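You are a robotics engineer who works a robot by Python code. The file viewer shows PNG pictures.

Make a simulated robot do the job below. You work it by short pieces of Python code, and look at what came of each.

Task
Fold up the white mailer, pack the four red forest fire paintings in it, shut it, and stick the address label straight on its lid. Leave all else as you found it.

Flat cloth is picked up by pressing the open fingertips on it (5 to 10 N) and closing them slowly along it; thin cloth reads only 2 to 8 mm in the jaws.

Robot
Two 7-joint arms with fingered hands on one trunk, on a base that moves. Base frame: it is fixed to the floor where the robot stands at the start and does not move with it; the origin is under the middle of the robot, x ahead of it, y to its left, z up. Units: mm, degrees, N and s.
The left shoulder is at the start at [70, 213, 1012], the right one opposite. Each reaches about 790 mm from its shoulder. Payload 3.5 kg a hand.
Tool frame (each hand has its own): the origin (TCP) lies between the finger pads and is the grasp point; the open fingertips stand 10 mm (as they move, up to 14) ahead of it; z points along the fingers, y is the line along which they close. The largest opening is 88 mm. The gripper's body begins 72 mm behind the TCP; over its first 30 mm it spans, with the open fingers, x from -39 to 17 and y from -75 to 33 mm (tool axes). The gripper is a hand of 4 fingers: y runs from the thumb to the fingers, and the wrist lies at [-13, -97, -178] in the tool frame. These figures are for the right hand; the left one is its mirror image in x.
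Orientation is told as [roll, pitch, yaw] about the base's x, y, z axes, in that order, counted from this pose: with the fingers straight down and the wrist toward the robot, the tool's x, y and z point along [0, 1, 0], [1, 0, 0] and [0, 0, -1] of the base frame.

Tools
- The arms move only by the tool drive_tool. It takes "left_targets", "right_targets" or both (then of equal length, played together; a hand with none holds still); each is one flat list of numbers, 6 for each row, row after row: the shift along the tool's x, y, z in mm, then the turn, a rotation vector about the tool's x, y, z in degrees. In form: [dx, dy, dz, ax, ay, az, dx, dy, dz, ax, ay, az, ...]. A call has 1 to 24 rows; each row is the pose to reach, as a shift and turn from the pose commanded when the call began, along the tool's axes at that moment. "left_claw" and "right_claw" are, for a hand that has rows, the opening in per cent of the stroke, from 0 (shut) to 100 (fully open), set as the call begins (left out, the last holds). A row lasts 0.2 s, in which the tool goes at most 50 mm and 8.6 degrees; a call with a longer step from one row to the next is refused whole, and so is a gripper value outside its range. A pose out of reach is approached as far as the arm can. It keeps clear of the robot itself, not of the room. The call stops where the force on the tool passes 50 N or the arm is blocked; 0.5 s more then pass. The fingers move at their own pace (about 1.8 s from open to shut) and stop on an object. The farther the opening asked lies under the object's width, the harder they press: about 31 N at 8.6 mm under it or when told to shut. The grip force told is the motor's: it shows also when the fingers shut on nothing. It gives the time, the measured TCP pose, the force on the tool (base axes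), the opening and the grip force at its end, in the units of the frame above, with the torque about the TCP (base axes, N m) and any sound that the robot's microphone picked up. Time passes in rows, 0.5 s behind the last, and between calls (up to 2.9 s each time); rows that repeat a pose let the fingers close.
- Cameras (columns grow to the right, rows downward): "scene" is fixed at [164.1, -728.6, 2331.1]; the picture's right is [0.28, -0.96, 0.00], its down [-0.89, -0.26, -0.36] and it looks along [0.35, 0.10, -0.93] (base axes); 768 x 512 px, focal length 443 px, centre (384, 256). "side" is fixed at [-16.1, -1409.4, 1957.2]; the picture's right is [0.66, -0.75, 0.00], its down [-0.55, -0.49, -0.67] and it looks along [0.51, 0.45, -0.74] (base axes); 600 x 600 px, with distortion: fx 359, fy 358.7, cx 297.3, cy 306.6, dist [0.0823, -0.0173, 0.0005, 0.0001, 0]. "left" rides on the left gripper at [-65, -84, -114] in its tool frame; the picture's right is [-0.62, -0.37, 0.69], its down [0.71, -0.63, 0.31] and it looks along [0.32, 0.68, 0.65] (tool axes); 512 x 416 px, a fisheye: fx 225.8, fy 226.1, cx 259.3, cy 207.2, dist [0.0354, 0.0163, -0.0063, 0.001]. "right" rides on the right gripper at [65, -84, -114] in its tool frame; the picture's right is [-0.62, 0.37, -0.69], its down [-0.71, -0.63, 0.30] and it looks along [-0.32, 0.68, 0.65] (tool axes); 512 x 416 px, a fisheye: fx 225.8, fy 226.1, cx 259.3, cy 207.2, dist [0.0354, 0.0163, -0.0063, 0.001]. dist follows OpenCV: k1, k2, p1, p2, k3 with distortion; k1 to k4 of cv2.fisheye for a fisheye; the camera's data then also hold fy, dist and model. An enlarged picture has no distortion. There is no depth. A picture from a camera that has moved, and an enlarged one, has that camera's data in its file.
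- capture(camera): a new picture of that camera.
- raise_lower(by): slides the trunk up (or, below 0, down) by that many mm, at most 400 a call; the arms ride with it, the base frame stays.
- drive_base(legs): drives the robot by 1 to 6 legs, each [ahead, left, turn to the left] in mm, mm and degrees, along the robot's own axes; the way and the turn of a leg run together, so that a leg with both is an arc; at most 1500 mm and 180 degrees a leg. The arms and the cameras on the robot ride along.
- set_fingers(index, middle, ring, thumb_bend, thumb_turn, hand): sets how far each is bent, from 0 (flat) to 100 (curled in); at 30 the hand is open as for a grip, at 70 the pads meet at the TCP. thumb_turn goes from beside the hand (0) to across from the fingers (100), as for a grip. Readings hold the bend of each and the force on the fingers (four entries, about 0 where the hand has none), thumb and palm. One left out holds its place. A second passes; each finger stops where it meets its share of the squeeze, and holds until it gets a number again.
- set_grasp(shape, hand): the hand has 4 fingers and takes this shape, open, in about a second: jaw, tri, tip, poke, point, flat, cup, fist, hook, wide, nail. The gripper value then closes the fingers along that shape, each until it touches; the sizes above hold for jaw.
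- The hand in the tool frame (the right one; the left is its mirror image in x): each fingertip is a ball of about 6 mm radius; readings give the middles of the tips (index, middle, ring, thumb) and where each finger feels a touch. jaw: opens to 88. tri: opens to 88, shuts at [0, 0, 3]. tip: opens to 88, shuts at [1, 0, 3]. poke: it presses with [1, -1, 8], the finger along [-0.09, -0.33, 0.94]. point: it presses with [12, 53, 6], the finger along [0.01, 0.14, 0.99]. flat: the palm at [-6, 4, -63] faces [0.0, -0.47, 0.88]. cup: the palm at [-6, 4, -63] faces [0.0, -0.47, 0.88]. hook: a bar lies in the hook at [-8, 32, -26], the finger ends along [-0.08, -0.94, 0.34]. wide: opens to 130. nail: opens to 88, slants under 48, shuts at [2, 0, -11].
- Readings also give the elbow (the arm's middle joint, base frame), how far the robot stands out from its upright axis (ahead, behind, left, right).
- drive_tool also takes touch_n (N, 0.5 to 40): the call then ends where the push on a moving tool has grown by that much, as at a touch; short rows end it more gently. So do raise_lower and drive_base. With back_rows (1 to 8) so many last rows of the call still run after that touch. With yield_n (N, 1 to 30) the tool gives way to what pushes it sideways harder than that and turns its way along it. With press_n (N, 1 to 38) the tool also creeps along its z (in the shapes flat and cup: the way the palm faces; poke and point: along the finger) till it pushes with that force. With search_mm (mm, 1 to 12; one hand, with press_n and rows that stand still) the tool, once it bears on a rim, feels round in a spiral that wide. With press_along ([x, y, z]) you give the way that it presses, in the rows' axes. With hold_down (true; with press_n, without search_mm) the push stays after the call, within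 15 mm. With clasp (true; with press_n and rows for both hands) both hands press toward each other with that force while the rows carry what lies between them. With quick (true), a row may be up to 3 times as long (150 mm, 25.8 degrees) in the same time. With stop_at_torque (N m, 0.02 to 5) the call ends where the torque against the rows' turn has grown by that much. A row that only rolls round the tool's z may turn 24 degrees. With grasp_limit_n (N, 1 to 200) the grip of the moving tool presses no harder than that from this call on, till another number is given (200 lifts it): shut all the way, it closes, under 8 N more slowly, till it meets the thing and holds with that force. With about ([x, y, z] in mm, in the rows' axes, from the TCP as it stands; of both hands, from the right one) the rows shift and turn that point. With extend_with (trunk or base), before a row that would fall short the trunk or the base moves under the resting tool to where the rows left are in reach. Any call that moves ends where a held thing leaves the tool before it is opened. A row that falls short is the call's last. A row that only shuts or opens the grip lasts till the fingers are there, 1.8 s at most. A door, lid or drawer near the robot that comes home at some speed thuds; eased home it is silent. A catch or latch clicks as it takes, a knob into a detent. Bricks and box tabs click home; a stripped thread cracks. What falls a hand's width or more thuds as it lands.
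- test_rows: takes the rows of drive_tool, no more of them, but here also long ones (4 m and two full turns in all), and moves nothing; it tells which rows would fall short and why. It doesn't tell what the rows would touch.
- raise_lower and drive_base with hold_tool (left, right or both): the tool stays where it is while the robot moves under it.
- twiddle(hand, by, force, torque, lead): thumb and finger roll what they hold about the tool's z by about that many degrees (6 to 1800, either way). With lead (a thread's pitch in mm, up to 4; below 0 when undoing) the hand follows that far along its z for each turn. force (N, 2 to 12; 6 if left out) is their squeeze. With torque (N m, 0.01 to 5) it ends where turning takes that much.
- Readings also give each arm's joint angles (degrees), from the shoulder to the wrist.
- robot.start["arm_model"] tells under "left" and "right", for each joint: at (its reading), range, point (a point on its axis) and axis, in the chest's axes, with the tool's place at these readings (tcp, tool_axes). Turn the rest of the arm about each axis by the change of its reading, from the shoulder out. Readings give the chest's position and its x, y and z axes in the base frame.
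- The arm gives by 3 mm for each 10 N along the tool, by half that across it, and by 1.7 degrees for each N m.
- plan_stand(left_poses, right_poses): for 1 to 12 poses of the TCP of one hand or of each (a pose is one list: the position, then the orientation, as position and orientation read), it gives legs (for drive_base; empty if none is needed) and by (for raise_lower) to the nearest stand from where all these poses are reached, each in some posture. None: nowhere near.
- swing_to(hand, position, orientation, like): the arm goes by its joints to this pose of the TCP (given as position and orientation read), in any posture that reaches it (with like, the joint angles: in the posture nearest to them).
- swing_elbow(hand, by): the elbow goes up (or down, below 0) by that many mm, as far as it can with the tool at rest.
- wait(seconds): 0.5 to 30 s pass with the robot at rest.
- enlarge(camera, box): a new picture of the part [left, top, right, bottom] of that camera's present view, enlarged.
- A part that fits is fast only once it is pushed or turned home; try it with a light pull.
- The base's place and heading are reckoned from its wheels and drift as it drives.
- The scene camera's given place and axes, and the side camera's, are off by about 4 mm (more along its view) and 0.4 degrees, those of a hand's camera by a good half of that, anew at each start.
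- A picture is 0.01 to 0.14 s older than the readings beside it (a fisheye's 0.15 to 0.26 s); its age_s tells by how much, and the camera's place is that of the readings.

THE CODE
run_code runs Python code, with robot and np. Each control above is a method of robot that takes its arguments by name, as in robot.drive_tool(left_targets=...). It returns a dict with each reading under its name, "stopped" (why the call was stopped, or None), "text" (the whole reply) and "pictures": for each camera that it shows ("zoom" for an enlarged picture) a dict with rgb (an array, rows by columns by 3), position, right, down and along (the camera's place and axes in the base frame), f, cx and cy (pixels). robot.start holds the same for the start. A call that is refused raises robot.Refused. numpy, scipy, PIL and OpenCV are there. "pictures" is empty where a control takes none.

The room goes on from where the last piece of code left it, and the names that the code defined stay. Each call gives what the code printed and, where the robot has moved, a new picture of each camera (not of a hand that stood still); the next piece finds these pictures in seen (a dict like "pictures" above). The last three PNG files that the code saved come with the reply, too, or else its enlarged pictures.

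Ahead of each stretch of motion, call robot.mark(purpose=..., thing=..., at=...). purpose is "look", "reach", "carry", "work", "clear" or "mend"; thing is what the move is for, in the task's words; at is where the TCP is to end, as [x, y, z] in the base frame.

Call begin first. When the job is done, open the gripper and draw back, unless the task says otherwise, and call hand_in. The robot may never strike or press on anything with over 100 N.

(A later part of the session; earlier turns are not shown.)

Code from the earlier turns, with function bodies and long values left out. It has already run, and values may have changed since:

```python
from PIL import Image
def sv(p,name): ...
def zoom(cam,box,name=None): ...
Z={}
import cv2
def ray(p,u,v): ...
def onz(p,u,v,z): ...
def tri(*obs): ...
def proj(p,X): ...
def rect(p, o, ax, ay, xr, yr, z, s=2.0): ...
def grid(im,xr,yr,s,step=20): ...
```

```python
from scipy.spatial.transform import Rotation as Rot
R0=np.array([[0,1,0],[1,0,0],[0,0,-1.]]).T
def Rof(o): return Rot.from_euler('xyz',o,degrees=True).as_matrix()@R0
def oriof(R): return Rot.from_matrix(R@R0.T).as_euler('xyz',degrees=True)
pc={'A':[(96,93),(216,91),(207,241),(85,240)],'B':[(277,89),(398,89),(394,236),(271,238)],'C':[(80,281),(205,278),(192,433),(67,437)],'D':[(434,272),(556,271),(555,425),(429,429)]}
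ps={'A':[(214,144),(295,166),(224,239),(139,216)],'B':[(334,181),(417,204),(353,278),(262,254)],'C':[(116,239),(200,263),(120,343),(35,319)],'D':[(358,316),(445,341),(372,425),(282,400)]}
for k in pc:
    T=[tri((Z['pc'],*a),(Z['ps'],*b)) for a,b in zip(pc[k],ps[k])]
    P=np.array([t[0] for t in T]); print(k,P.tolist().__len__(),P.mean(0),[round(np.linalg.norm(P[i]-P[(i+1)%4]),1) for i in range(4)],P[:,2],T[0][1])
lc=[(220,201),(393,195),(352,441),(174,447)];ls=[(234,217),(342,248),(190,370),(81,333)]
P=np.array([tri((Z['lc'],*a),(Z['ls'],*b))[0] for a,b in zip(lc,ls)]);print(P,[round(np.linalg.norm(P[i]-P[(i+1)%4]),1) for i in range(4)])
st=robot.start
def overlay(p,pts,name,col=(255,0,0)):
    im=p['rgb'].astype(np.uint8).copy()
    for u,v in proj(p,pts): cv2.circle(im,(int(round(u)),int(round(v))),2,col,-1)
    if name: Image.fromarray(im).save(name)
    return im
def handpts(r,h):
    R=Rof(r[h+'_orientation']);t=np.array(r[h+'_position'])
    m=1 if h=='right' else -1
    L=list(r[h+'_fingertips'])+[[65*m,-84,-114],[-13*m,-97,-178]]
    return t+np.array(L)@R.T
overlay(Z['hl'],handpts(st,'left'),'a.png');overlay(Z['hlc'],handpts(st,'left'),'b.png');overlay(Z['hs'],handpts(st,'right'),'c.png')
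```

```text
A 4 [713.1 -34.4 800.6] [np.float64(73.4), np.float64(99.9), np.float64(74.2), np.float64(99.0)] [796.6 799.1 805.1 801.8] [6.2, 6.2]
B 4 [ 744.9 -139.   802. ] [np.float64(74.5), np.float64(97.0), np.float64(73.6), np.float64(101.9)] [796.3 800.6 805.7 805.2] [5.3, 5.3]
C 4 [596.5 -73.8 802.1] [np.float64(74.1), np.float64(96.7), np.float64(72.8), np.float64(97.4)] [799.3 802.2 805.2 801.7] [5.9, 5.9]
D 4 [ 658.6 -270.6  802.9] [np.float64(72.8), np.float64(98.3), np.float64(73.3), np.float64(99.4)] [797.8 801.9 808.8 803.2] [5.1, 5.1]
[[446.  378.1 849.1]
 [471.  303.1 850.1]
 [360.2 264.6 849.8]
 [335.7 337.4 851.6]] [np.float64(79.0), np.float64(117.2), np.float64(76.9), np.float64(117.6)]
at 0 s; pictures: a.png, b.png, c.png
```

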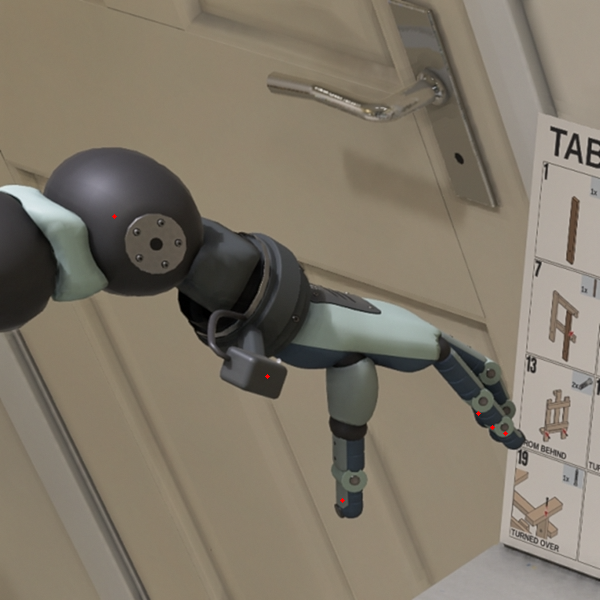

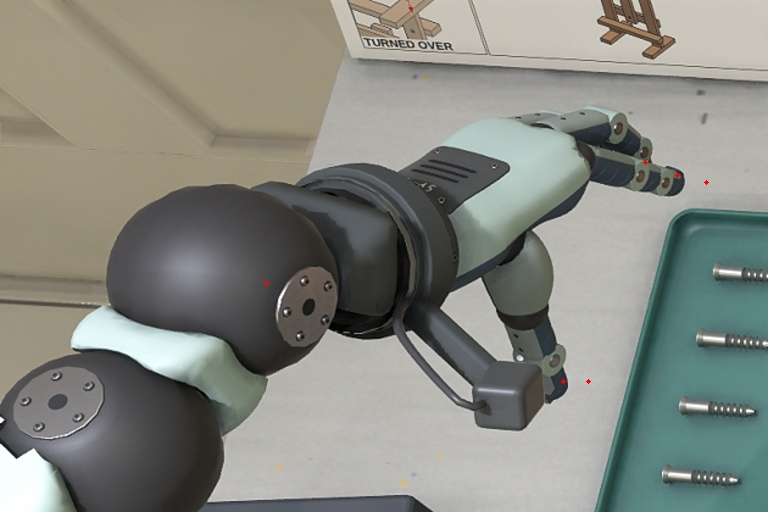

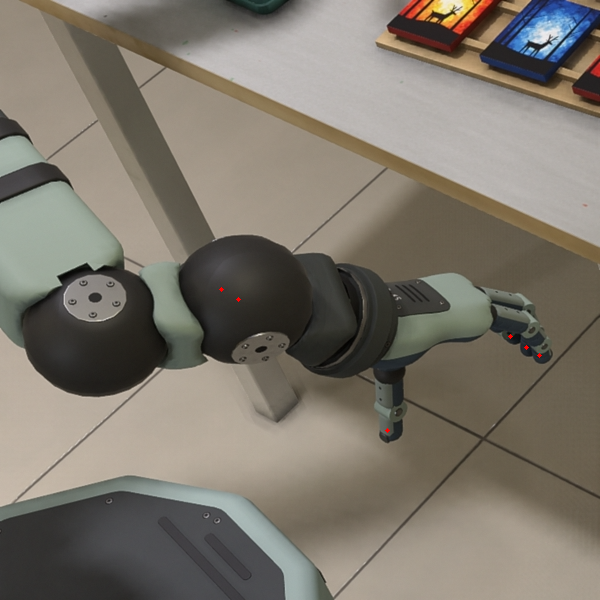

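```python
AM=robot.start['arm_model']
def rotv(a,t):
    a=np.array(a,float);a/=np.linalg.norm(a);K=np.array([[0,-a[2],a[1]],[a[2],0,-a[0]],[-a[1],a[0],0]]);return np.eye(3)+np.sin(t)*K+(1-np.cos(t))*K@K
def fk(h,q):
    m=AM[h];R=np.eye(3);t=np.zeros(3);pts=[];axs=[]
    for i in range(7):
        p=R@np.array(m['point'][i])+t;a=R@np.array(m['axis'][i]);pts.append(p);axs.append(a)
        Q=rotv(a,np.radians(q[i]-m['at'][i]));R=Q@R;t=Q@(t-p)+p
    return R@np.array(m['tcp'])+t,R@np.array(m['tool_axes']).T,np.array(pts),np.array(axs)
def ik(h,p,Rt,q0,it=60,ns=0.15):
    q=np.array(q0,float);rg=np.array(AM[h]['range']);mid=rg.mean(1);hw=(rg[:,1]-rg[:,0])/2
    for k in range(it):
        t,R,pts,axs=fk(h,q)
        e=np.r_[p-t,200*Rot.from_matrix(Rt@R.T).as_rotvec()]
        J=np.vstack([np.cross(axs,t-pts).T,200*axs.T])
        Ji=J.T@np.linalg.inv(J@J.T+25*np.eye(6))
        g=-((q-mid)/hw)**5*ns*(k<it-8)
        dq=Ji@e+(np.eye(7)-Ji@J)@g
        dq=np.degrees(dq);dq*=min(1,15/max(1e-9,abs(dq).max()))
        q=np.clip(q+dq,rg[:,0],rg[:,1])
    t,R,pts,axs=fk(h,q)
    err=np.linalg.norm(np.r_[p-t,200*Rot.from_matrix(Rt@R.T).as_rotvec()])
    return q,err,np.minimum(q-rg[:,0],rg[:,1]-q).min(),pts
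# box frame relative to chest: box centre D ahead, table H below chest
def trial(h,seq,D,H,Yo=0):
    q=np.array(AM[h]['at']);out=[]
    for (X,Y,Zz,o) in seq:
        q,err,mg,pts=ik(h,np.array([D+X,Y+Yo,Zz-H]),Rof(o),q)
        out.append((round(err),round(mg),np.round(q).astype(int).tolist(),np.round(pts[3]).astype(int).tolist()))
    return out
seq=[(-120,-45,10,[0,0,0]),(310,-45,10,[0,0,0]),(50,-45,260,[0,0,0]),(0,-235,10,[0,0,90]),(0,-100,140,[0,0,90]),(0,-105,30,[0,0,90]),(0,-50,10,[0,0,60])]
for D in (430,480):
  for H in (230,330,430):
    print(D,H)
    for o in trial('right',seq,D,H): print('  ',o)
```

```text
430 230
   (39, 0, [138, -11, 65, 144, 66, 17, 64], [266, -129, 206])
   (6, 6, [95, -17, -10, 19, 0, -41, 20], [353, -131, -2])
   (0, 15, [155, 12, 60, 99, 62, -23, -4], [205, -246, 261])
   (0, 38, [130, 55, 35, 106, 32, -39, -121], [221, -445, 100])
   (0, 36, [131, 44, 63, 108, 41, -40, -96], [251, -396, 142])
   (0, 33, [118, 45, 57, 111, 34, -27, -103], [275, -401, 96])
   (0, 23, [113, 39, 63, 121, 36, 4, -69], [299, -377, 85])
430 330
   (1, 0, [113, -23, 49, 139, 77, 35, 73], [318, -75, 84])
   (21, 6, [85, -17, -15, 18, 0, -32, 23], [349, -131, -52])
   (0, 24, [146, 12, 57, 112, 57, -8, 6], [243, -248, 237])
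   (0, 43, [119, 46, 20, 101, 7, -34, -119], [268, -415, 81])
   (0, 32, [129, 39, 42, 112, 21, -30, -97], [270, -380, 136])
   (0, 36, [114, 35, 36, 108, 11, -21, -105], [308, -365, 82])
   (0, 28, [107, 31, 44, 116, 15, 12, -76], [326, -345, 57])
430 430
   (0, 20, [58, 25, 52, 124, -43, 93, -99], [293, -314, -162])
   (60, 0, [64, -13, 147, 6, 1, 35, -152], [334, -130, -103])
   (187, 0, [145, -23, -29, 132, -46, 22, 35], [246, -108, 215])
   (0, 35, [99, 18, -13, 84, -49, -22, -95], [348, -308, 16])
   (0, 34, [124, 11, 5, 107, -28, -19, -87], [323, -265, 142])
   (0, 36, [104, 13, 9, 95, -25, -15, -95], [354, -274, 44])
   (0, 39, [98, 16, 25, 103, -9, 15, -76], [356, -279, 15])
480 230
   (0, 4, [135, -3, 58, 140, 61, 19, 47], [286, -169, 198])
   (53, 0, [86, -14, -11, 2, 0, -48, 18], [353, -143, -45])
   (291, 0, [103, -23, 27, 2, 84, -67, -126], [333, -83, 38])
   (84, 0, [94, 10, 39, 13, 84, -87, -172], [363, -245, -1])
   (146, 0, [109, -11, 41, 3, 84, -90, -172], [346, -138, 75])
   (92, 0, [90, -13, 27, 2, 84, -100, -172], [353, -133, -26])
   (196, 0, [80, -20, 14, 3, 84, -113, -172], [334, -103, -74])
480 330
   (0, 12, [113, -11, 47, 132, 67, 36, 51], [338, -132, 95])
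   (67, 1, [78, -14, -15, 3, 0, -39, 20], [344, -146, -86])
   (511, 0, [73, -23, 60, 2, 84, -66, -172], [314, -73, -90])
   (834, 0, [156, -23, 147, 2, 84, -18, -172], [152, -81, 254])
   (735, 0, [170, -23, 147, 2, 84, -15, -172], [90, -81, 266])
   (823, 0, [170, -23, 147, 2, 84, -15, -172], [90, -81, 266])
   (836, 0, [170, -23, 147, 2, 84, -12, -172], [90, -81, 266])
480 430
   (0, 15, [90, -8, 42, 116, 68, 50, 40], [358, -151, -20])
   (95, 7, [76, -16, -20, 17, 0, -24, 24], [339, -139, -95])
   (0, 29, [133, 6, 47, 105, 47, 4, 5], [298, -220, 188])
   (0, 51, [96, 28, 10, 73, -26, -37, -102], [332, -346, -1])
   (0, 41, [119, 18, 17, 95, -16, -29, -89], [330, -293, 112])
   (0, 38, [100, 15, 16, 82, -20, -24, -94], [355, -281, 23])
   (0, 39, [96, 16, 29, 92, -5, 6, -75], [357, -277, 5])
at 0 s; pictures: none, as the robot has not moved
```

```python
last=dict(robot.start)
def upd(r):
    for k,v in r.items():
        if k!='pictures': last[k]=v
    return r
def show(r=None,hs=('left','right')):
    r=r or last
    print('stopped:',r.get('stopped'),'| t',r.get('clock'))
    for h in hs:
        if h+'_position' in r: print(h,r[h+'_position'],r[h+'_orientation'],'F',r[h+'_contact_force'],'w',r[h+'_width'],'q',r[h+'_joint angles'])
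robot.mark(purpose='reach',thing='white mailer',at=[650,-1338,1135])
r=upd(robot.raise_lower(by=130))
t=np.radians(10);V=np.array([[np.sin(t),-(1-np.cos(t))],[1-np.cos(t),np.sin(t)]])/t
leg=np.linalg.solve(V,np.array([272.-1.4,-778+2.3]));print(leg)
r=upd(robot.drive_base(legs=[[float(leg[0]),float(leg[1]),10.0]]))
print(r['text'])
```

```text
[ 202.2 -797.3]
clock: 7.5
left_position: [817.4, -623.3, 1228.0]
left_orientation: [0.3, 0.0, 10.3]
left_contact_force: [1.4, -0.3, -0.2]
left_torque: [0.03, -0.02, -0.03]
left_width: 87.6
left_gripper_force: 0.0
left_shape: jaw
left_bend: [30.0, 30.0, 30.0, 30.0, 97.0]
left_finger forces: [0.0, 0.1, 0.0, 0.0, 0.0, 0.1]
left_fingertips: [[-4.9, 49.7, 1.8], [9.6, 49.8, 3.4], [23.0, 50.4, 0.0], [0.3, -49.7, 0.8]]
left_joint angles: [163.0, -4.5, 23.3, 79.3, 23.5, -45.8, 0.2]
left_elbow: [428.1, -587.9, 1414.0]
right_position: [661.3, -1356.4, 1134.5]
right_orientation: [0.1, 0.1, 10.2]
right_contact_force: [0.6, 0.5, 0.6]
right_torque: [-0.04, -0.01, 0.03]
right_width: 87.7
right_gripper_force: 0.0
right_shape: jaw
right_bend: [30.0, 30.0, 30.0, 30.0, 97.0]
right_finger forces: [0.1, 0.0, 0.0, 0.1, 0.0, 0.1]
right_fingertips: [[5.0, 48.6, 2.4], [-9.4, 50.3, 3.7], [-23.4, 50.7, 1.0], [-0.1, -49.7, 1.2]]
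right_joint angles: [169.8, 31.2, -89.6, 77.2, -73.4, -40.2, -24.4]
right_elbow: [463.9, -1157.4, 1374.3]
trunk travel left (down, up): [-705.0, 135.0]
robot x, y, heading: [283.5, -797.8, 10.0]
stands out: [621.0, 265.0, 267.0, 680.0]
chest position: [284.5, -797.7, 1141.7]
chest axes: [[0.984, 0.1783, -0.0021], [-0.1783, 0.984, 0.0025], [0.0026, -0.0021, 1.0]]
at 7 s; pictures: scene, right, left, side
```

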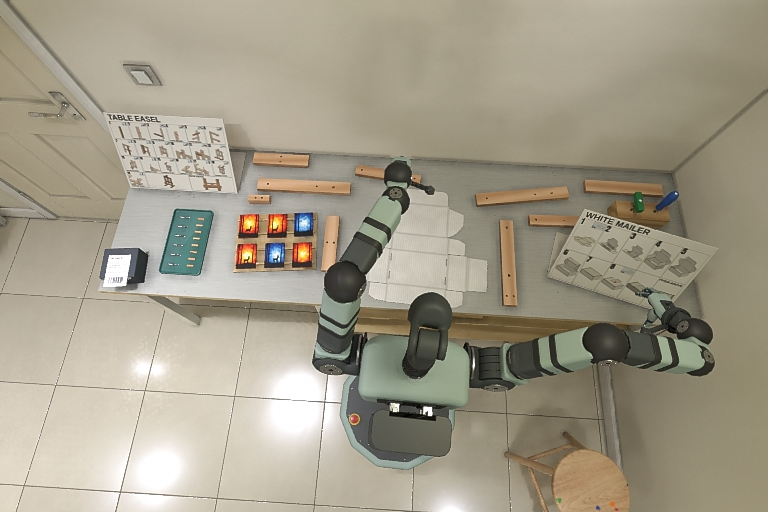

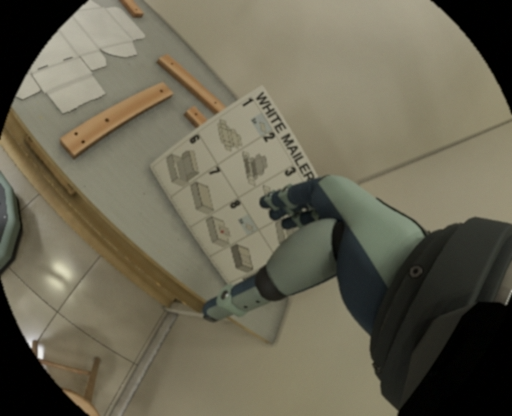

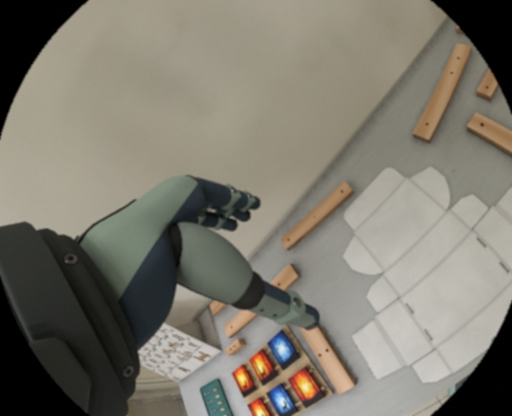

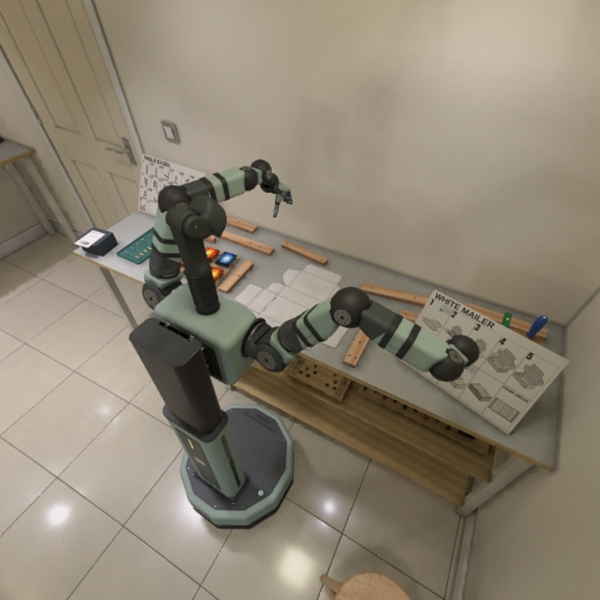

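```python
BOX={'o':np.array([727.1,-694.7,779.5]),'yaw':10.0}
def Rz(d): return Rot.from_euler('z',d,degrees=True).as_matrix()
def b2w(P): return np.array(P,float)@Rz(BOX['yaw']).T+BOX['o']
def w2b(P): return (np.array(P,float)-BOX['o'])@Rz(BOX['yaw'])
def Rb(o): return Rz(BOX['yaw'])@Rof(o)
TH=2.0
# blank model: panel -> (parent, hinge point, hinge axis (positive = fold up/in), outline in flat coordinates)
def mir(L): return [(x,-y) for x,y in L]
PAN={'bottom':(None,None,None,[(-68,-109),(68,-109),(68,109),(-68,109)]),
'front':('bottom',(-68,0),(0,1),[(-68,-106.5),(-137.5,-106.5),(-137.5,-11),(-127,0),(-137.5,11),(-137.5,106.5),(-68,106.5)]),
'back':('bottom',(68,0),(0,-1),[(68,-106.5),(137.5,-106.5),(137.5,106.5),(68,106.5)]),
'lid':('back',(137.5,0),(0,-1),[(137.5,-99),(269.5,-99),(269.5,99),(137.5,99)]),
'tuck':('lid',(269.5,0),(0,-1),[(269.5,-94),(316,-94),(328,-89),(333.5,-76),(333.5,76),(328,89),(316,94),(269.5,94)])}
for s,n in ((1,'L'),(-1,'R')):
    f=(lambda L:L) if s==1 else mir
    PAN['fe'+n]=('front',(0,106.5*s),(s,0),f([(-71,106.5),(-71,166),(-74,170),(-119,170),(-133,144),(-135,106.5)]))
    PAN['be'+n]=('back',(0,106.5*s),(s,0),f([(71,106.5),(71,166),(74,170),(119,170),(133,144),(135,106.5)]))
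    PAN['wing'+n]=('lid',(0,99*s),(s,0),f([(141,99),(144,112),(153,127),(170,143),(196,159.5),(241.5,159.5),(262.5,99)]))
    PAN['out'+n]=('bottom',(0,109*s),(s,0),f([(-68.5,109),(-68.5,180.5),(68.5,180.5),(68.5,109)]))
    PAN['top'+n]=('out'+n,(0,180.5*s),(s,0),f([(-65,180.5),(-65,186.5),(65,186.5),(65,180.5)]))
    PAN['in'+n]=('top'+n,(0,186.5*s),(s,0),f([(-65,186.5),(-62,255),(-48,255),(-46,258.5),(-25,258.5),(-23,255),(23,255),(25,258.5),(46,258.5),(48,255),(62,255),(65,186.5)]))
ANG={k:0. for k in PAN}
def ptf(name,A):
    par,hp,ha,_=PAN[name]
    if par is None: return np.eye(3),np.zeros(3)
    R,t=ptf(par,A);p=np.array([hp[0],hp[1],TH/2]);Q=rotv([ha[0],ha[1],0],np.radians(A.get(name,0)))
    return R@Q,R@(p-Q@p)+t
def ppt(name,xy,A=None,z=TH):
    R,t=ptf(name,A or ANG);xy=np.atleast_2d(np.array(xy,float));return np.c_[xy,np.full(len(xy),z)]@R.T+t
def drawbox(p,A=None,name=None,sc=1,col=(255,0,0),extra=None,only=None):
    im=p['rgb'].astype(np.uint8)
    im=cv2.resize(im,None,fx=sc,fy=sc,interpolation=cv2.INTER_CUBIC) if sc!=1 else im.copy()
    def poly(P,c):
        P=np.vstack([P,P[:1]]);Q=np.vstack([np.linspace(P[i],P[i+1],6) for i in range(len(P)-1)])
        W=b2w(Q)
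        if ((W-p['position'])@np.array(p['along'])).min()<(-50 if p.get('model')=='fisheye' else 5): return
        uv=(proj(p,W)+.5)*sc-.5;cv2.polylines(im,[np.round(uv*16).astype(np.int32)],False,c,1,cv2.LINE_AA,4)
    for k in (only or PAN): poly(ppt(k,PAN[k][3],A),col)
    for sx in (1,-1):
        for sy in (1,-1): poly(np.array([[sx*21.7,sy*101,TH],[sx*49.7,sy*101,TH],[sx*49.7,sy*105.7,TH],[sx*21.7,sy*105.7,TH]]),col)
    if extra is not None:
        for u,v in (proj(p,extra)+.5)*sc-.5: cv2.circle(im,(int(round(u)),int(round(v))),2,(0,255,0),-1)
    if name: Image.fromarray(im).save(name)
    return im
Z['l1']=zoom('left',[335,160,512,390]);print({a:b for a,b in Z['l1'].items() if a!='rgb'},Z['l1']['rgb'].shape)
drawbox(Z['l1'],name='a.png',sc=2)
drawbox(seen['left'],name='b.png',sc=2)
Z['h2']=zoom('side',[245,155,305,225]);overlay(Z['h2'],handpts(last,'left'),'c.png')
```

```text
{'position': array([ 747. , -702.9, 1342.1]), 'right': array([-0.3, -0.7, -0.7]), 'down': array([-0.7,  0.6, -0.3]), 'along': array([ 0.6,  0.4, -0.7]), 'f': 205.8, 'cx': 70.4, 'cy': 70.4, 'age_s': 0.165} (512, 512, 3)
at 7 s; pictures: a.png, b.png, c.png
```

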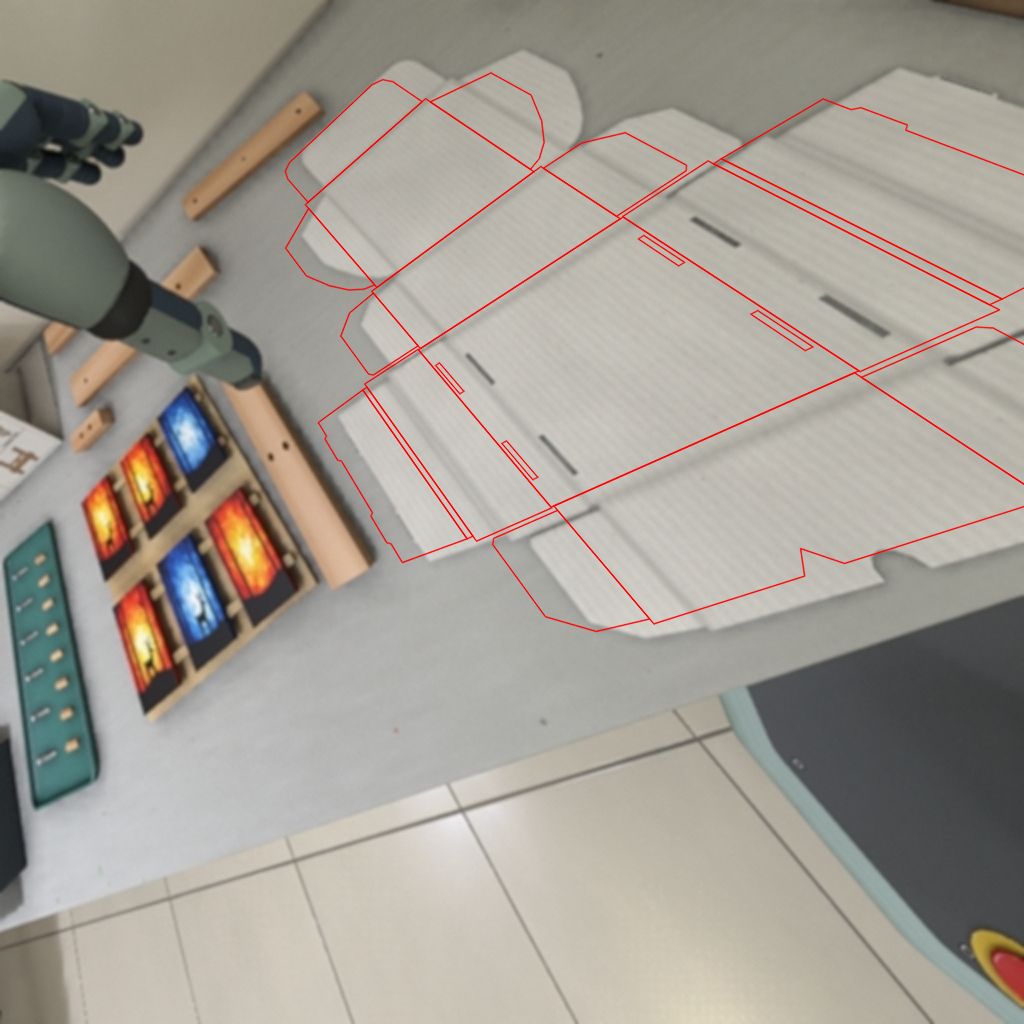

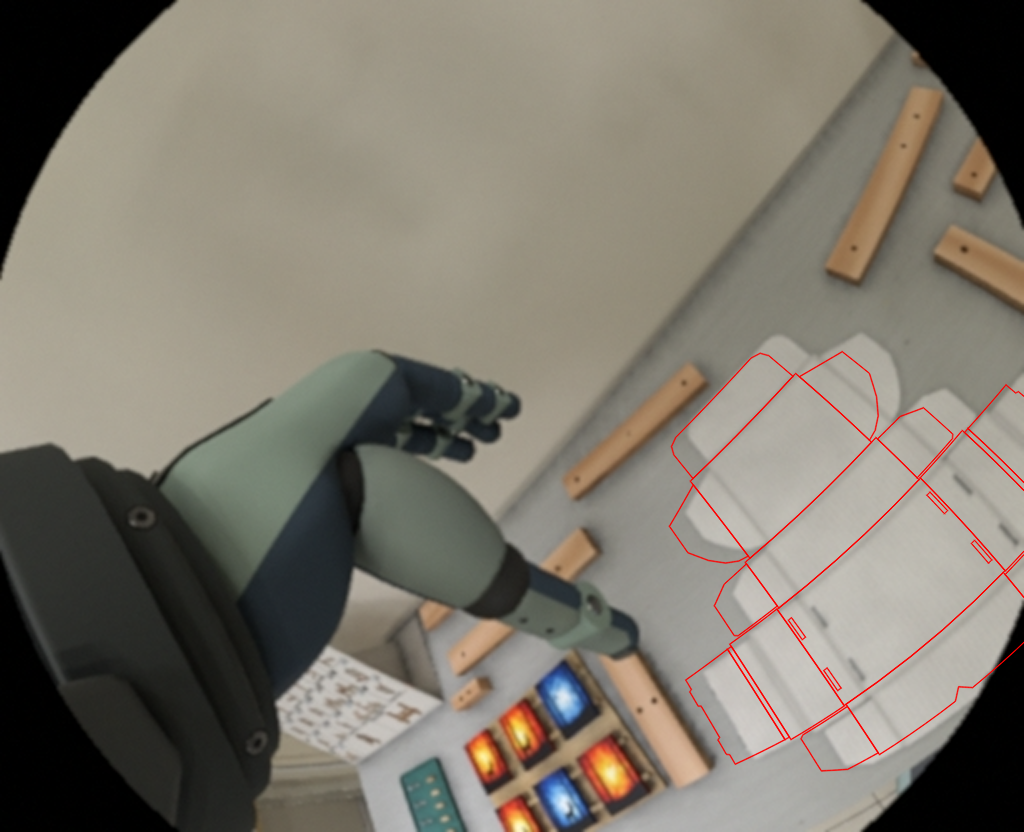

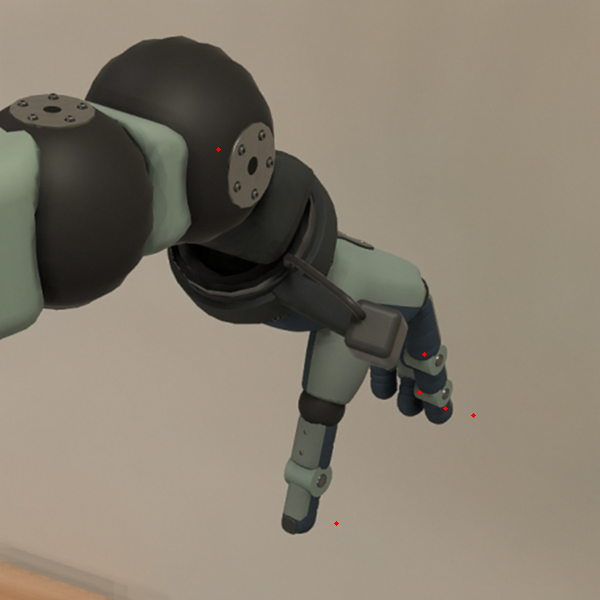

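```python
from scipy.optimize import least_squares
def fitbox(obs,fitz=False):
    # obs: (pic,u,v,boxpoint)
    def res(x):
        o=np.array([x[0],x[1],x[3] if fitz else BOX['o'][2]]);R=Rz(x[2])
        return np.concatenate([proj(p,R@np.array(P,float)+o)[0]-[u,v] for p,u,v,P in obs])
    x0=[BOX['o'][0],BOX['o'][1],BOX['yaw']]+([BOX['o'][2]] if fitz else [])
    s=least_squares(res,x0);return s.x,s.fun.reshape(-1,2)
u2=lambda a:(a+.5)/2-.5
obs=[(Z['l1'],u2(u),u2(v),P) for u,v,P in [(715,232,(35.7,-103.3,1)),(854,316,(-35.7,-103.3,1)),(480,368,(35.7,103.3,1)),(558,454,(-35.7,103.3,1)),(897,68,(62,-255,2)),(523,51,(241.5,-159.5,2)),(339,413,(62,255,2)),(429,560,(-62,255,2)),(710,629,(-137.5,106.5,2))]]
print(fitbox(obs));x,f=fitbox(obs,True);print(x,f)
x,_=fitbox(obs);BOX['o'][:2]=x[:2];BOX['yaw']=x[2]
print(w2b(last['chest position']))
def slerp(Ra,Rb_,s): return Rot.from_rotvec(Rot.from_matrix(Rb_@Ra.T).as_rotvec()*s).as_matrix()@Ra
def cur(h): return np.array(last[h+'_position'],float),Rof(last[h+'_orientation'])
def rows_of(start,poses):
    p0,R_0=start;out=[]
    for p,R in poses: out+=list(R_0.T@(p-p0))+list(np.degrees(Rot.from_matrix(R_0.T@R).as_rotvec()))
    return [float(round(v,3)) for v in out]
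def BP(X,Y,Zz,o): return b2w([X,Y,Zz]),Rb(o)
for h,L in (('left',[BP(0,60,120,[0,0,-50]),BP(0,60,12,[0,0,-50])]),('right',[BP(-110,-250,200,[0,0,15]),BP(-120,-70,60,[0,0,0]),BP(-120,-70,0,[0,0,0]),BP(-50,-70,60,[0,0,0]),BP(235,-120,0,[0,0,0]),BP(40,-120,190,[0,0,0]),BP(0,-235,0,[0,0,90]),BP(0,-100,140,[0,0,90]),BP(0,-105,30,[0,0,90])])):
    print(robot.test_rows(**{h+'_targets':rows_of(cur(h),L)})['text'])
```

```text
(array([ 724.4, -727. ,    9.4]), array([[-0.1,  1.4],
       [-2.1,  0.5],
       [ 1.9, -0. ],
       [ 1.2, -0.9],
       [-0.3,  3. ],
       [ 1.8,  1.2],
       [ 1.7,  0.4],
       [ 2.4, -1.1],
       [ 0.2, -2.5]]))
[ 725.5 -726.1    9.5  789.2] [[-0.4  0.2]
 [-1.1 -0.2]
 [ 0.2 -0. ]
 [ 0.  -0.3]
 [ 0.8  0.2]
 [ 0.4 -0.7]
 [-0.5  0.7]
 [ 0.5  0.3]
 [ 0.2 -0.1]]
[-445.6    2.2  362.2]
every row is in reach
left fingertips at the last pose, as now bent (base frame): [[747.0, -704.0, 791.0], [757.0, -694.0, 790.0], [766.0, -683.0, 793.0], [675.0, -635.0, 792.0]]
right hand would fall short: row 1, 2, 3, 4, 5 (row 1: joint 4 at its end (1 is at the shoulder); short by 105.0 mm and 4.0 degrees; another posture of the arm reaches the last pose; with extend_with the robot looks for a place from which the rows are in reach)
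right fingertips at the last pose, as now bent (base frame): [[726.0, -781.0, 809.0], [740.0, -778.0, 808.0], [754.0, -775.0, 811.0], [747.0, -878.0, 810.0]]
at 7 s; pictures: scene, side
```

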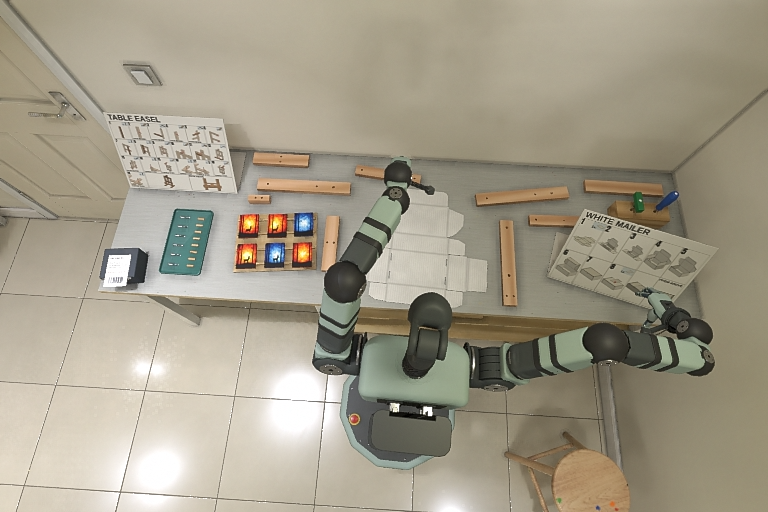

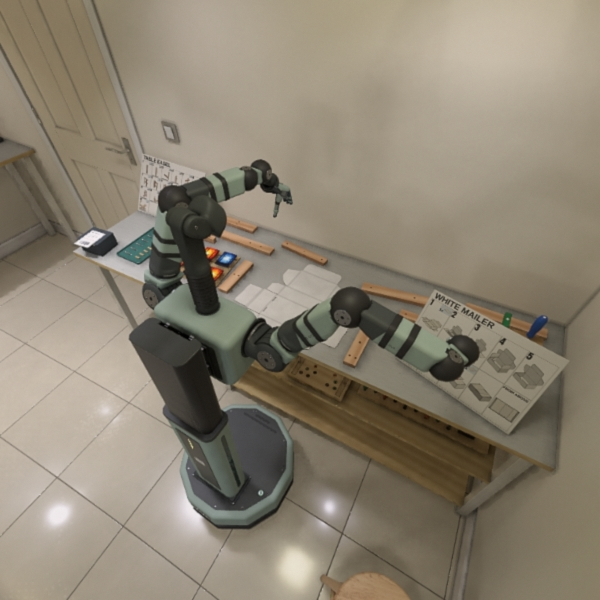

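```python
x,_=fitbox(obs,True);BOX['o']=np.array([x[0],x[1],785.]);BOX['yaw']=x[2]
def test(h,L,start=None):
    t=robot.test_rows(**{h+'_targets':rows_of(start or cur(h),L)})['text'];print(h,t.split('\n')[0])
test('left',[BP(-20,50,100,[0,0,-40]),BP(-20,50,8,[0,0,-40])])
test('left',[BP(-20,50,100,[0,0,-30]),BP(-20,50,8,[0,0,-30])])
for yw in (-19,-10,0,15):
    test('right',[BP(150,-300,200,[0,0,0]),BP(240,-120,50,[0,0,yw]),BP(245,-120,5,[0,0,yw]),BP(180,-120,130,[0,0,yw]),BP(50,-120,180,[0,0,yw+15]),BP(-20,-120,165,[0,0,40])])
for yw in (30,45,60):
    test('right',[BP(0,-300,200,[0,0,yw]),BP(-120,-70,50,[0,0,yw]),BP(-125,-70,5,[0,0,yw]),BP(-50,-70,60,[0,0,yw])])
```

```text
left every row is in reach
left every row is in reach
right every row is in reach
right every row is in reach
right every row is in reach
right every row is in reach
right right hand would fall short: row 2, 3, 4 (row 2: joint 4 at its end (1 is at the shoulder); short by 125.0 mm and 0.0 degrees; another posture of the arm reaches the last pose; with extend_with the robot looks for a place from which the rows are in reach)
right every row is in reach
right every row is in reach
at 7 s; pictures: scene, side
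```

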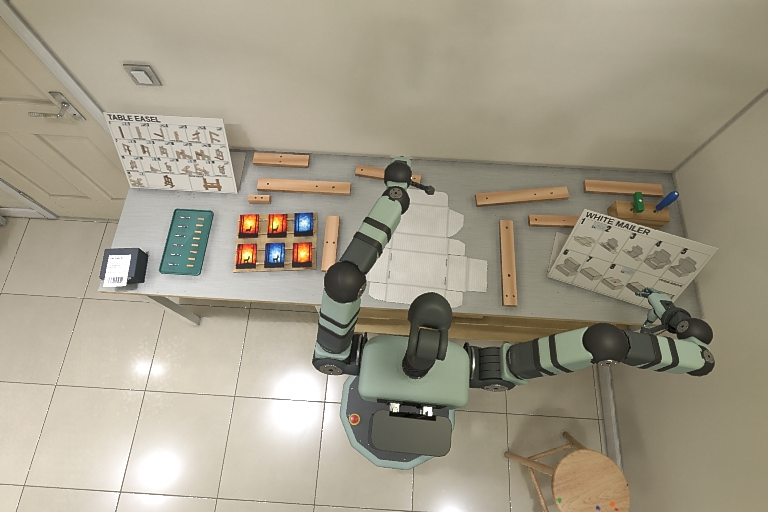

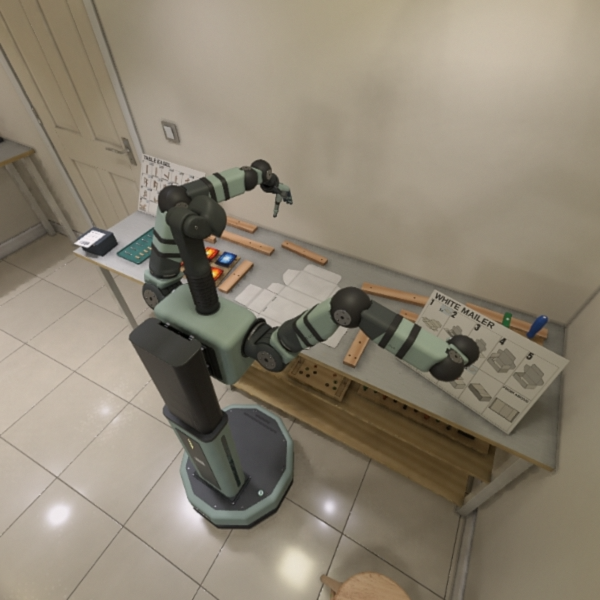

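```python
CMD={h:cur(h) for h in ('left','right')}
def resample(start,W,step,astep,n=None,smooth=True):
    P=[start]+list(W)
    # dense polyline, corners rounded
    D=[]
    for (p0,R0_),(p1,R1) in zip(P[:-1],P[1:]):
        a=np.degrees(np.linalg.norm(Rot.from_matrix(R1@R0_.T).as_rotvec()));L=max(np.linalg.norm(p1-p0)/step,a/astep,1e-6)
        D.append(L)
    cs=np.r_[0,np.cumsum(D)];N=n or max(1,int(np.ceil(cs[-1]-1e-6)))
    def at(s):
        s=min(max(s,0),cs[-1]);i=min(np.searchsorted(cs,s,side='right')-1,len(D)-1);f=(s-cs[i])/D[i]
        return P[i][0]+(P[i+1][0]-P[i][0])*f,slerp(P[i][1],P[i+1][1],f)
    return [at(cs[-1]*(k+1)/N) for k in range(N)]
def go(left=None,right=None,step=40,astep=7.5,lc=None,rc=None,hold=0,quiet=False,exact=False,**kw):
    Wd={h:W for h,W in (('left',left),('right',right)) if W is not None}
    if exact: Q={h:list(W) for h,W in Wd.items()}
    else:
        n=max(len(resample(CMD[h],W,step,astep)) for h,W in Wd.items())
        Q={h:resample(CMD[h],W,step,astep,n) for h,W in Wd.items()}
    for h in Q: Q[h]+= [Q[h][-1]]*hold
    n=len(next(iter(Q.values())));nch=int(np.ceil(n/24));sz=int(np.ceil(n/nch))
    for i in range(0,n,sz):
        a=dict(kw)
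        for h in Q: a[h+'_targets']=rows_of(CMD[h],Q[h][i:i+sz])
        if i==0:
            if lc is not None:a['left_claw']=lc
            if rc is not None:a['right_claw']=rc
        r=upd(robot.drive_tool(**a))
        bad=r['stopped'] or 'short' in r['text']
        for h in Q:
            if bad or 'press_n' in kw or 'yield_n' in kw: CMD[h]=cur(h)
            else: CMD[h]=Q[h][i:i+sz][-1]
        if bad: break
    if not quiet: rep(r)
    return r
def tips(h,r=None):
    r=r or last;return w2b(np.array(r[h+'_position'])+np.array(r[h+'_fingertips'])@Rof(r[h+'_orientation']).T)
def rep(r=None):
    r=r or last
    ex=[l for l in r['text'].split('\n') if not l.startswith(('left_','right_','clock','trunk','robot x','stands','chest'))]
    print('t',r['clock'],'stopped:',r['stopped'],ex)
    for h in ('left','right'):
        p,R=cur(h);print(' ',h,w2b(p),oriof(Rz(-BOX['yaw'])@R),'F',np.array(last[h+'_contact_force'])@Rz(BOX['yaw']),'w',last[h+'_width'],'ff',last[h+'_finger forces'],'q',np.round(last[h+'_joint angles']).astype(int),'dcmd',w2b(p)-w2b(CMD[h][0]))
robot.mark(purpose='reach',thing='white mailer',at=b2w([240,-120,50]).tolist())
upd(robot.set_grasp(shape='nail',hand='right'))
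r=go(left=[BP(-20,50,60,[0,0,-40])],right=[BP(150,-300,220,[0,0,0]),BP(235,-120,50,[0,0,-10])],lc=70,rc=40)
print(r['text'])
```

```text
t 13.6 stopped: None ["left joints allow a turn about the tool's z of: [150.0, -40.0]", "right joints allow a turn about the tool's z of: [50.0, -60.0]"]
  left [-20.9  50.   60.8] [ -0.5   0.  -40.1] F [-0.2 -0.4 -0.6] w 62.9 ff [0.0, 0.0, 0.0, 0.0, 0.0, 0.1] q [128   2  20 124  -4  26 -35] dcmd [-0.9 -0.   0.8]
  right [ 234.9 -116.4   52.8] [ 0.  -0.2 -9.9] F [ 0.6  0.2 -0.8] w 35.1 ff [0.1, 0.0, 0.0, 0.1, 0.0, 0.0] q [108 -15  -5  63   6 -10  23] dcmd [-0.1  3.6  2.8]
clock: 13.6
left_position: [696.6, -680.2, 845.8]
left_orientation: [-0.5, 0.0, -30.6]
left_contact_force: [-0.1, -0.4, -0.6]
left_torque: [0.01, 0.03, 0.02]
left_width: 62.9
left_gripper_force: 0.0
left_shape: jaw
left_bend: [42.0, 42.0, 42.0, 41.0, 99.0]
left_finger forces: [0.0, 0.0, 0.0, 0.0, 0.0, 0.1]
left_fingertips: [[-4.8, 36.9, 2.8], [9.6, 35.9, 2.8], [23.0, 37.3, -0.3], [0.2, -37.7, 3.0]]
left_joint angles: [128.0, 1.6, 20.1, 123.9, -3.8, 25.6, -34.7]
left_elbow: [561.0, -530.6, 1301.8]
right_position: [976.3, -802.2, 837.8]
right_orientation: [0.0, -0.2, -0.4]
right_contact_force: [0.6, 0.3, -0.8]
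right_torque: [-0.02, -0.01, -0.05]
right_width: 35.1
right_gripper_force: 0.0
right_shape: nail
right_bend: [63.0, 93.0, 95.0, 42.0, 100.0]
right_finger forces: [0.1, 0.0, 0.0, 0.1, 0.0, 0.0]
right_fingertips: [[0.7, 23.2, -10.4], [-7.8, -2.7, -38.7], [-21.3, -5.3, -45.8], [0.2, -23.9, -11.6]]
right_joint angles: [108.3, -15.1, -4.8, 63.3, 6.5, -10.5, 23.2]
right_elbow: [653.1, -869.9, 1204.0]
left joints allow a turn about the tool's z of: [150.0, -40.0]
right joints allow a turn about the tool's z of: [50.0, -60.0]
trunk travel left (down, up): [-705.0, 135.0]
robot x, y, heading: [283.5, -797.8, 10.0]
stands out: [738.0, 265.0, 274.0, 278.0]
chest position: [287.2, -794.4, 1140.2]
chest axes: [[0.984, 0.1783, -0.0038], [-0.1783, 0.984, -0.0002], [0.0037, 0.0009, 1.0]]
at 14 s; pictures: scene, right, left, side
```

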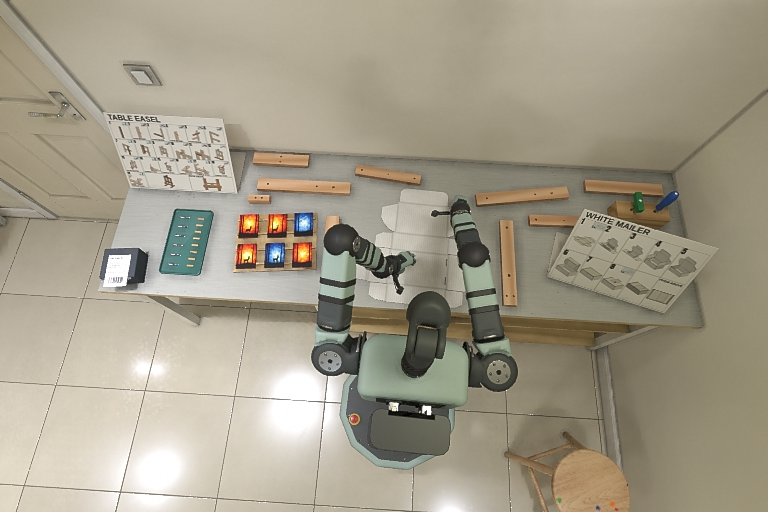

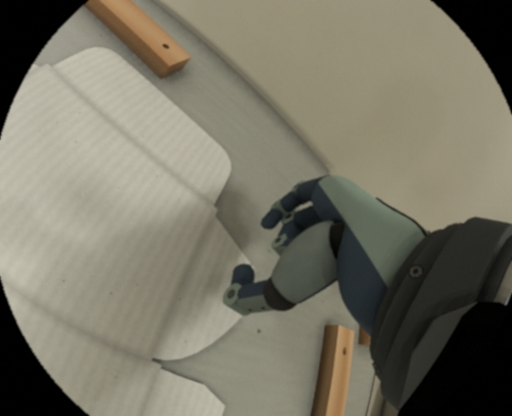

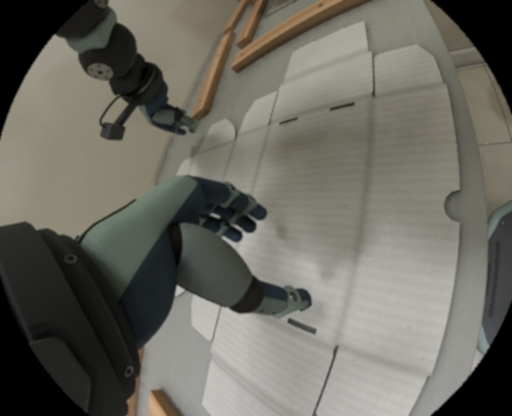

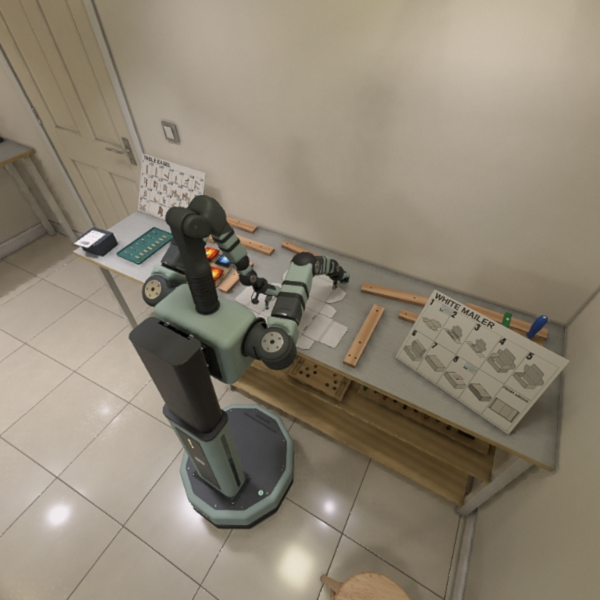

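```python
Z['n1']=zoom('right',[205,170,335,325],'a.png')
Z['n2']=zoom('side',[315,248,360,296],'b.png')
Z['r2']=seen['right'];Z['l2']=seen['left']
a=drawbox(seen['right'],sc=2,extra=handpts(last,'right')[:4]);b=drawbox(seen['left'],sc=2,extra=np.vstack([handpts(last,'left')[:4],handpts(last,'right')[:5]]))
Image.fromarray(np.hstack([a,b])).save('c.png')
```

```text
at 14 s; pictures: a.png, b.png
```

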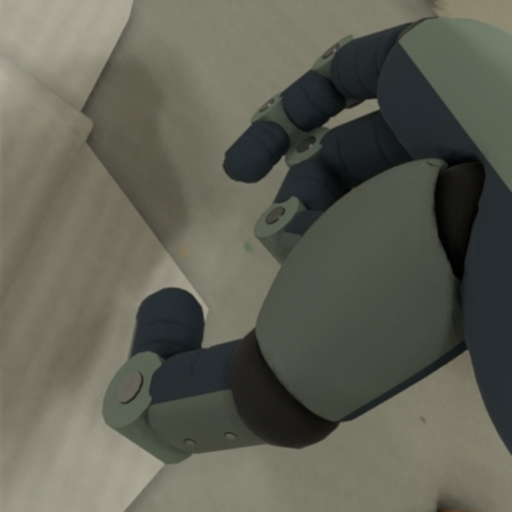

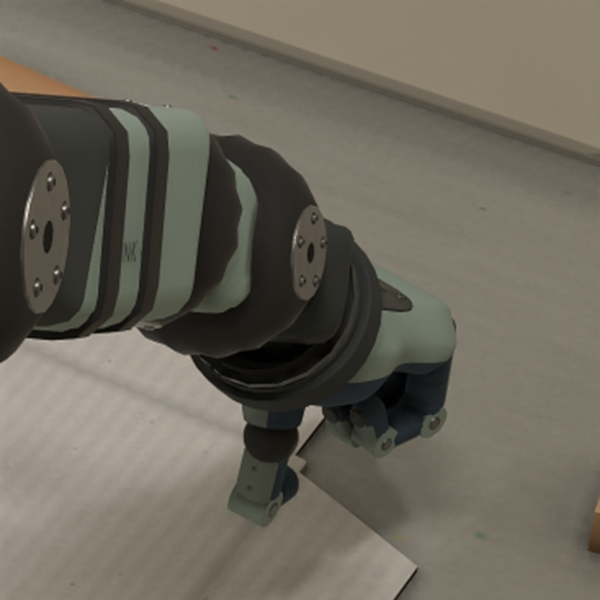

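View /workdir/runs/start0/c.png

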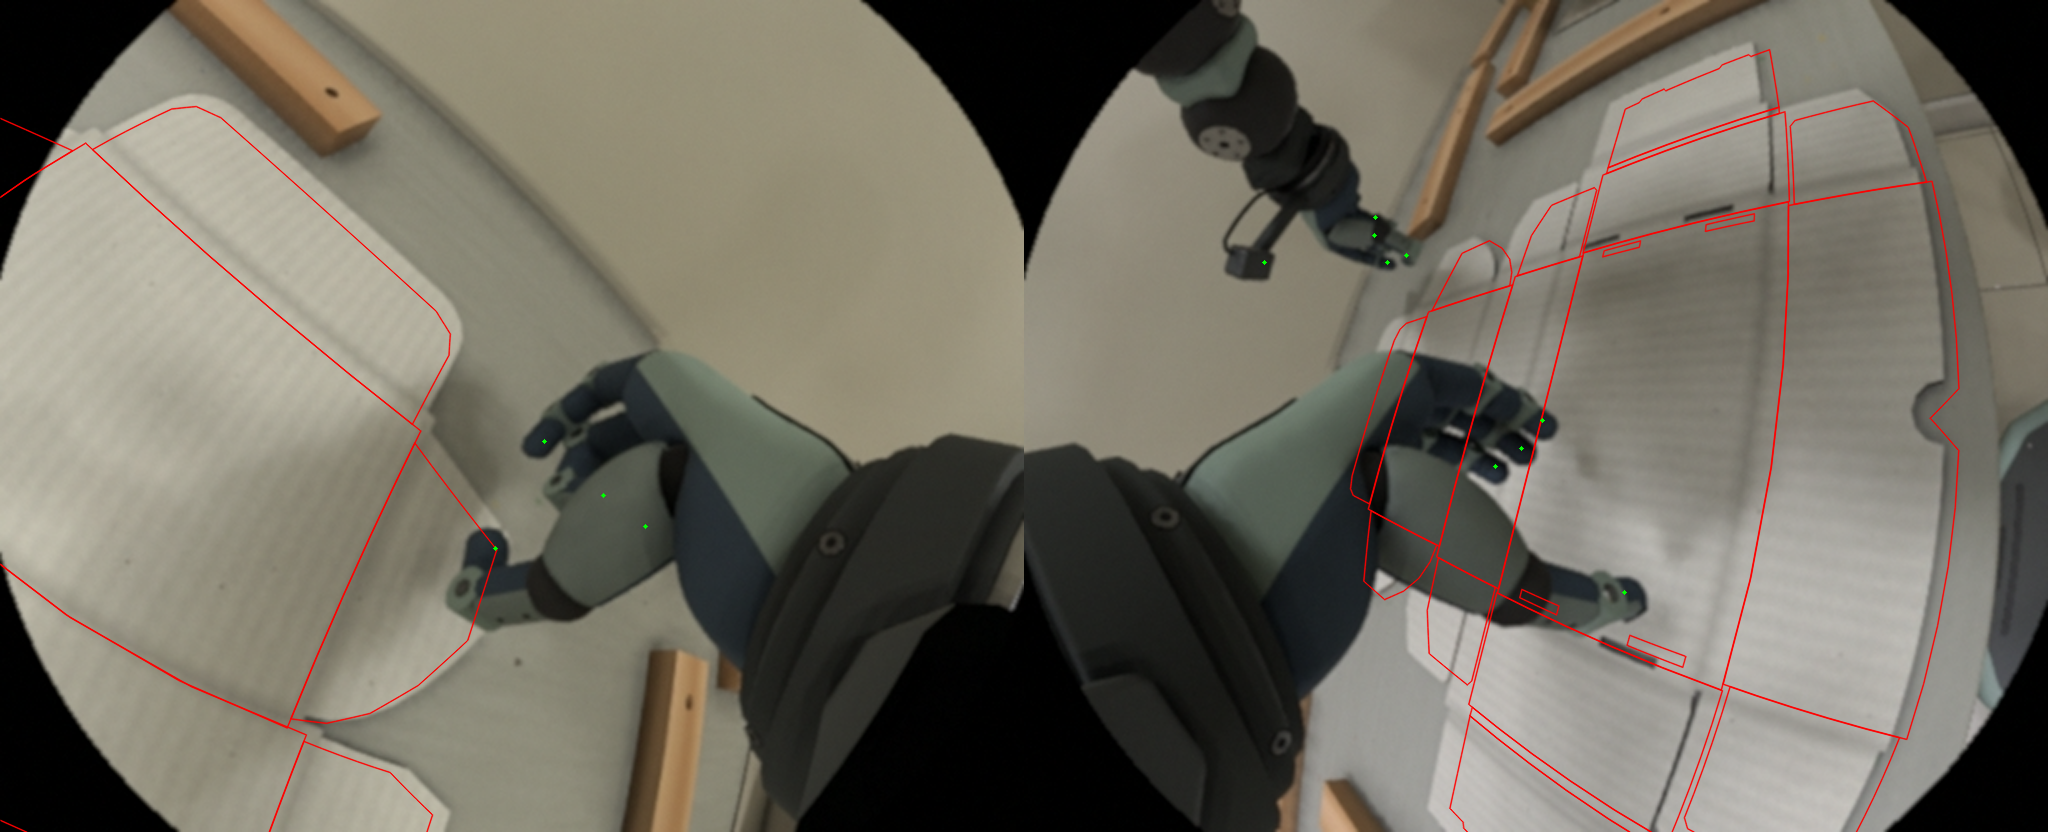

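```python
Z['n3']=zoom('left',[135,85,215,155],'a.png')
Z['n4']=zoom('right',[250,185,310,240],'b.png')
```

```text
at 14 s; pictures: a.png, b.png
```

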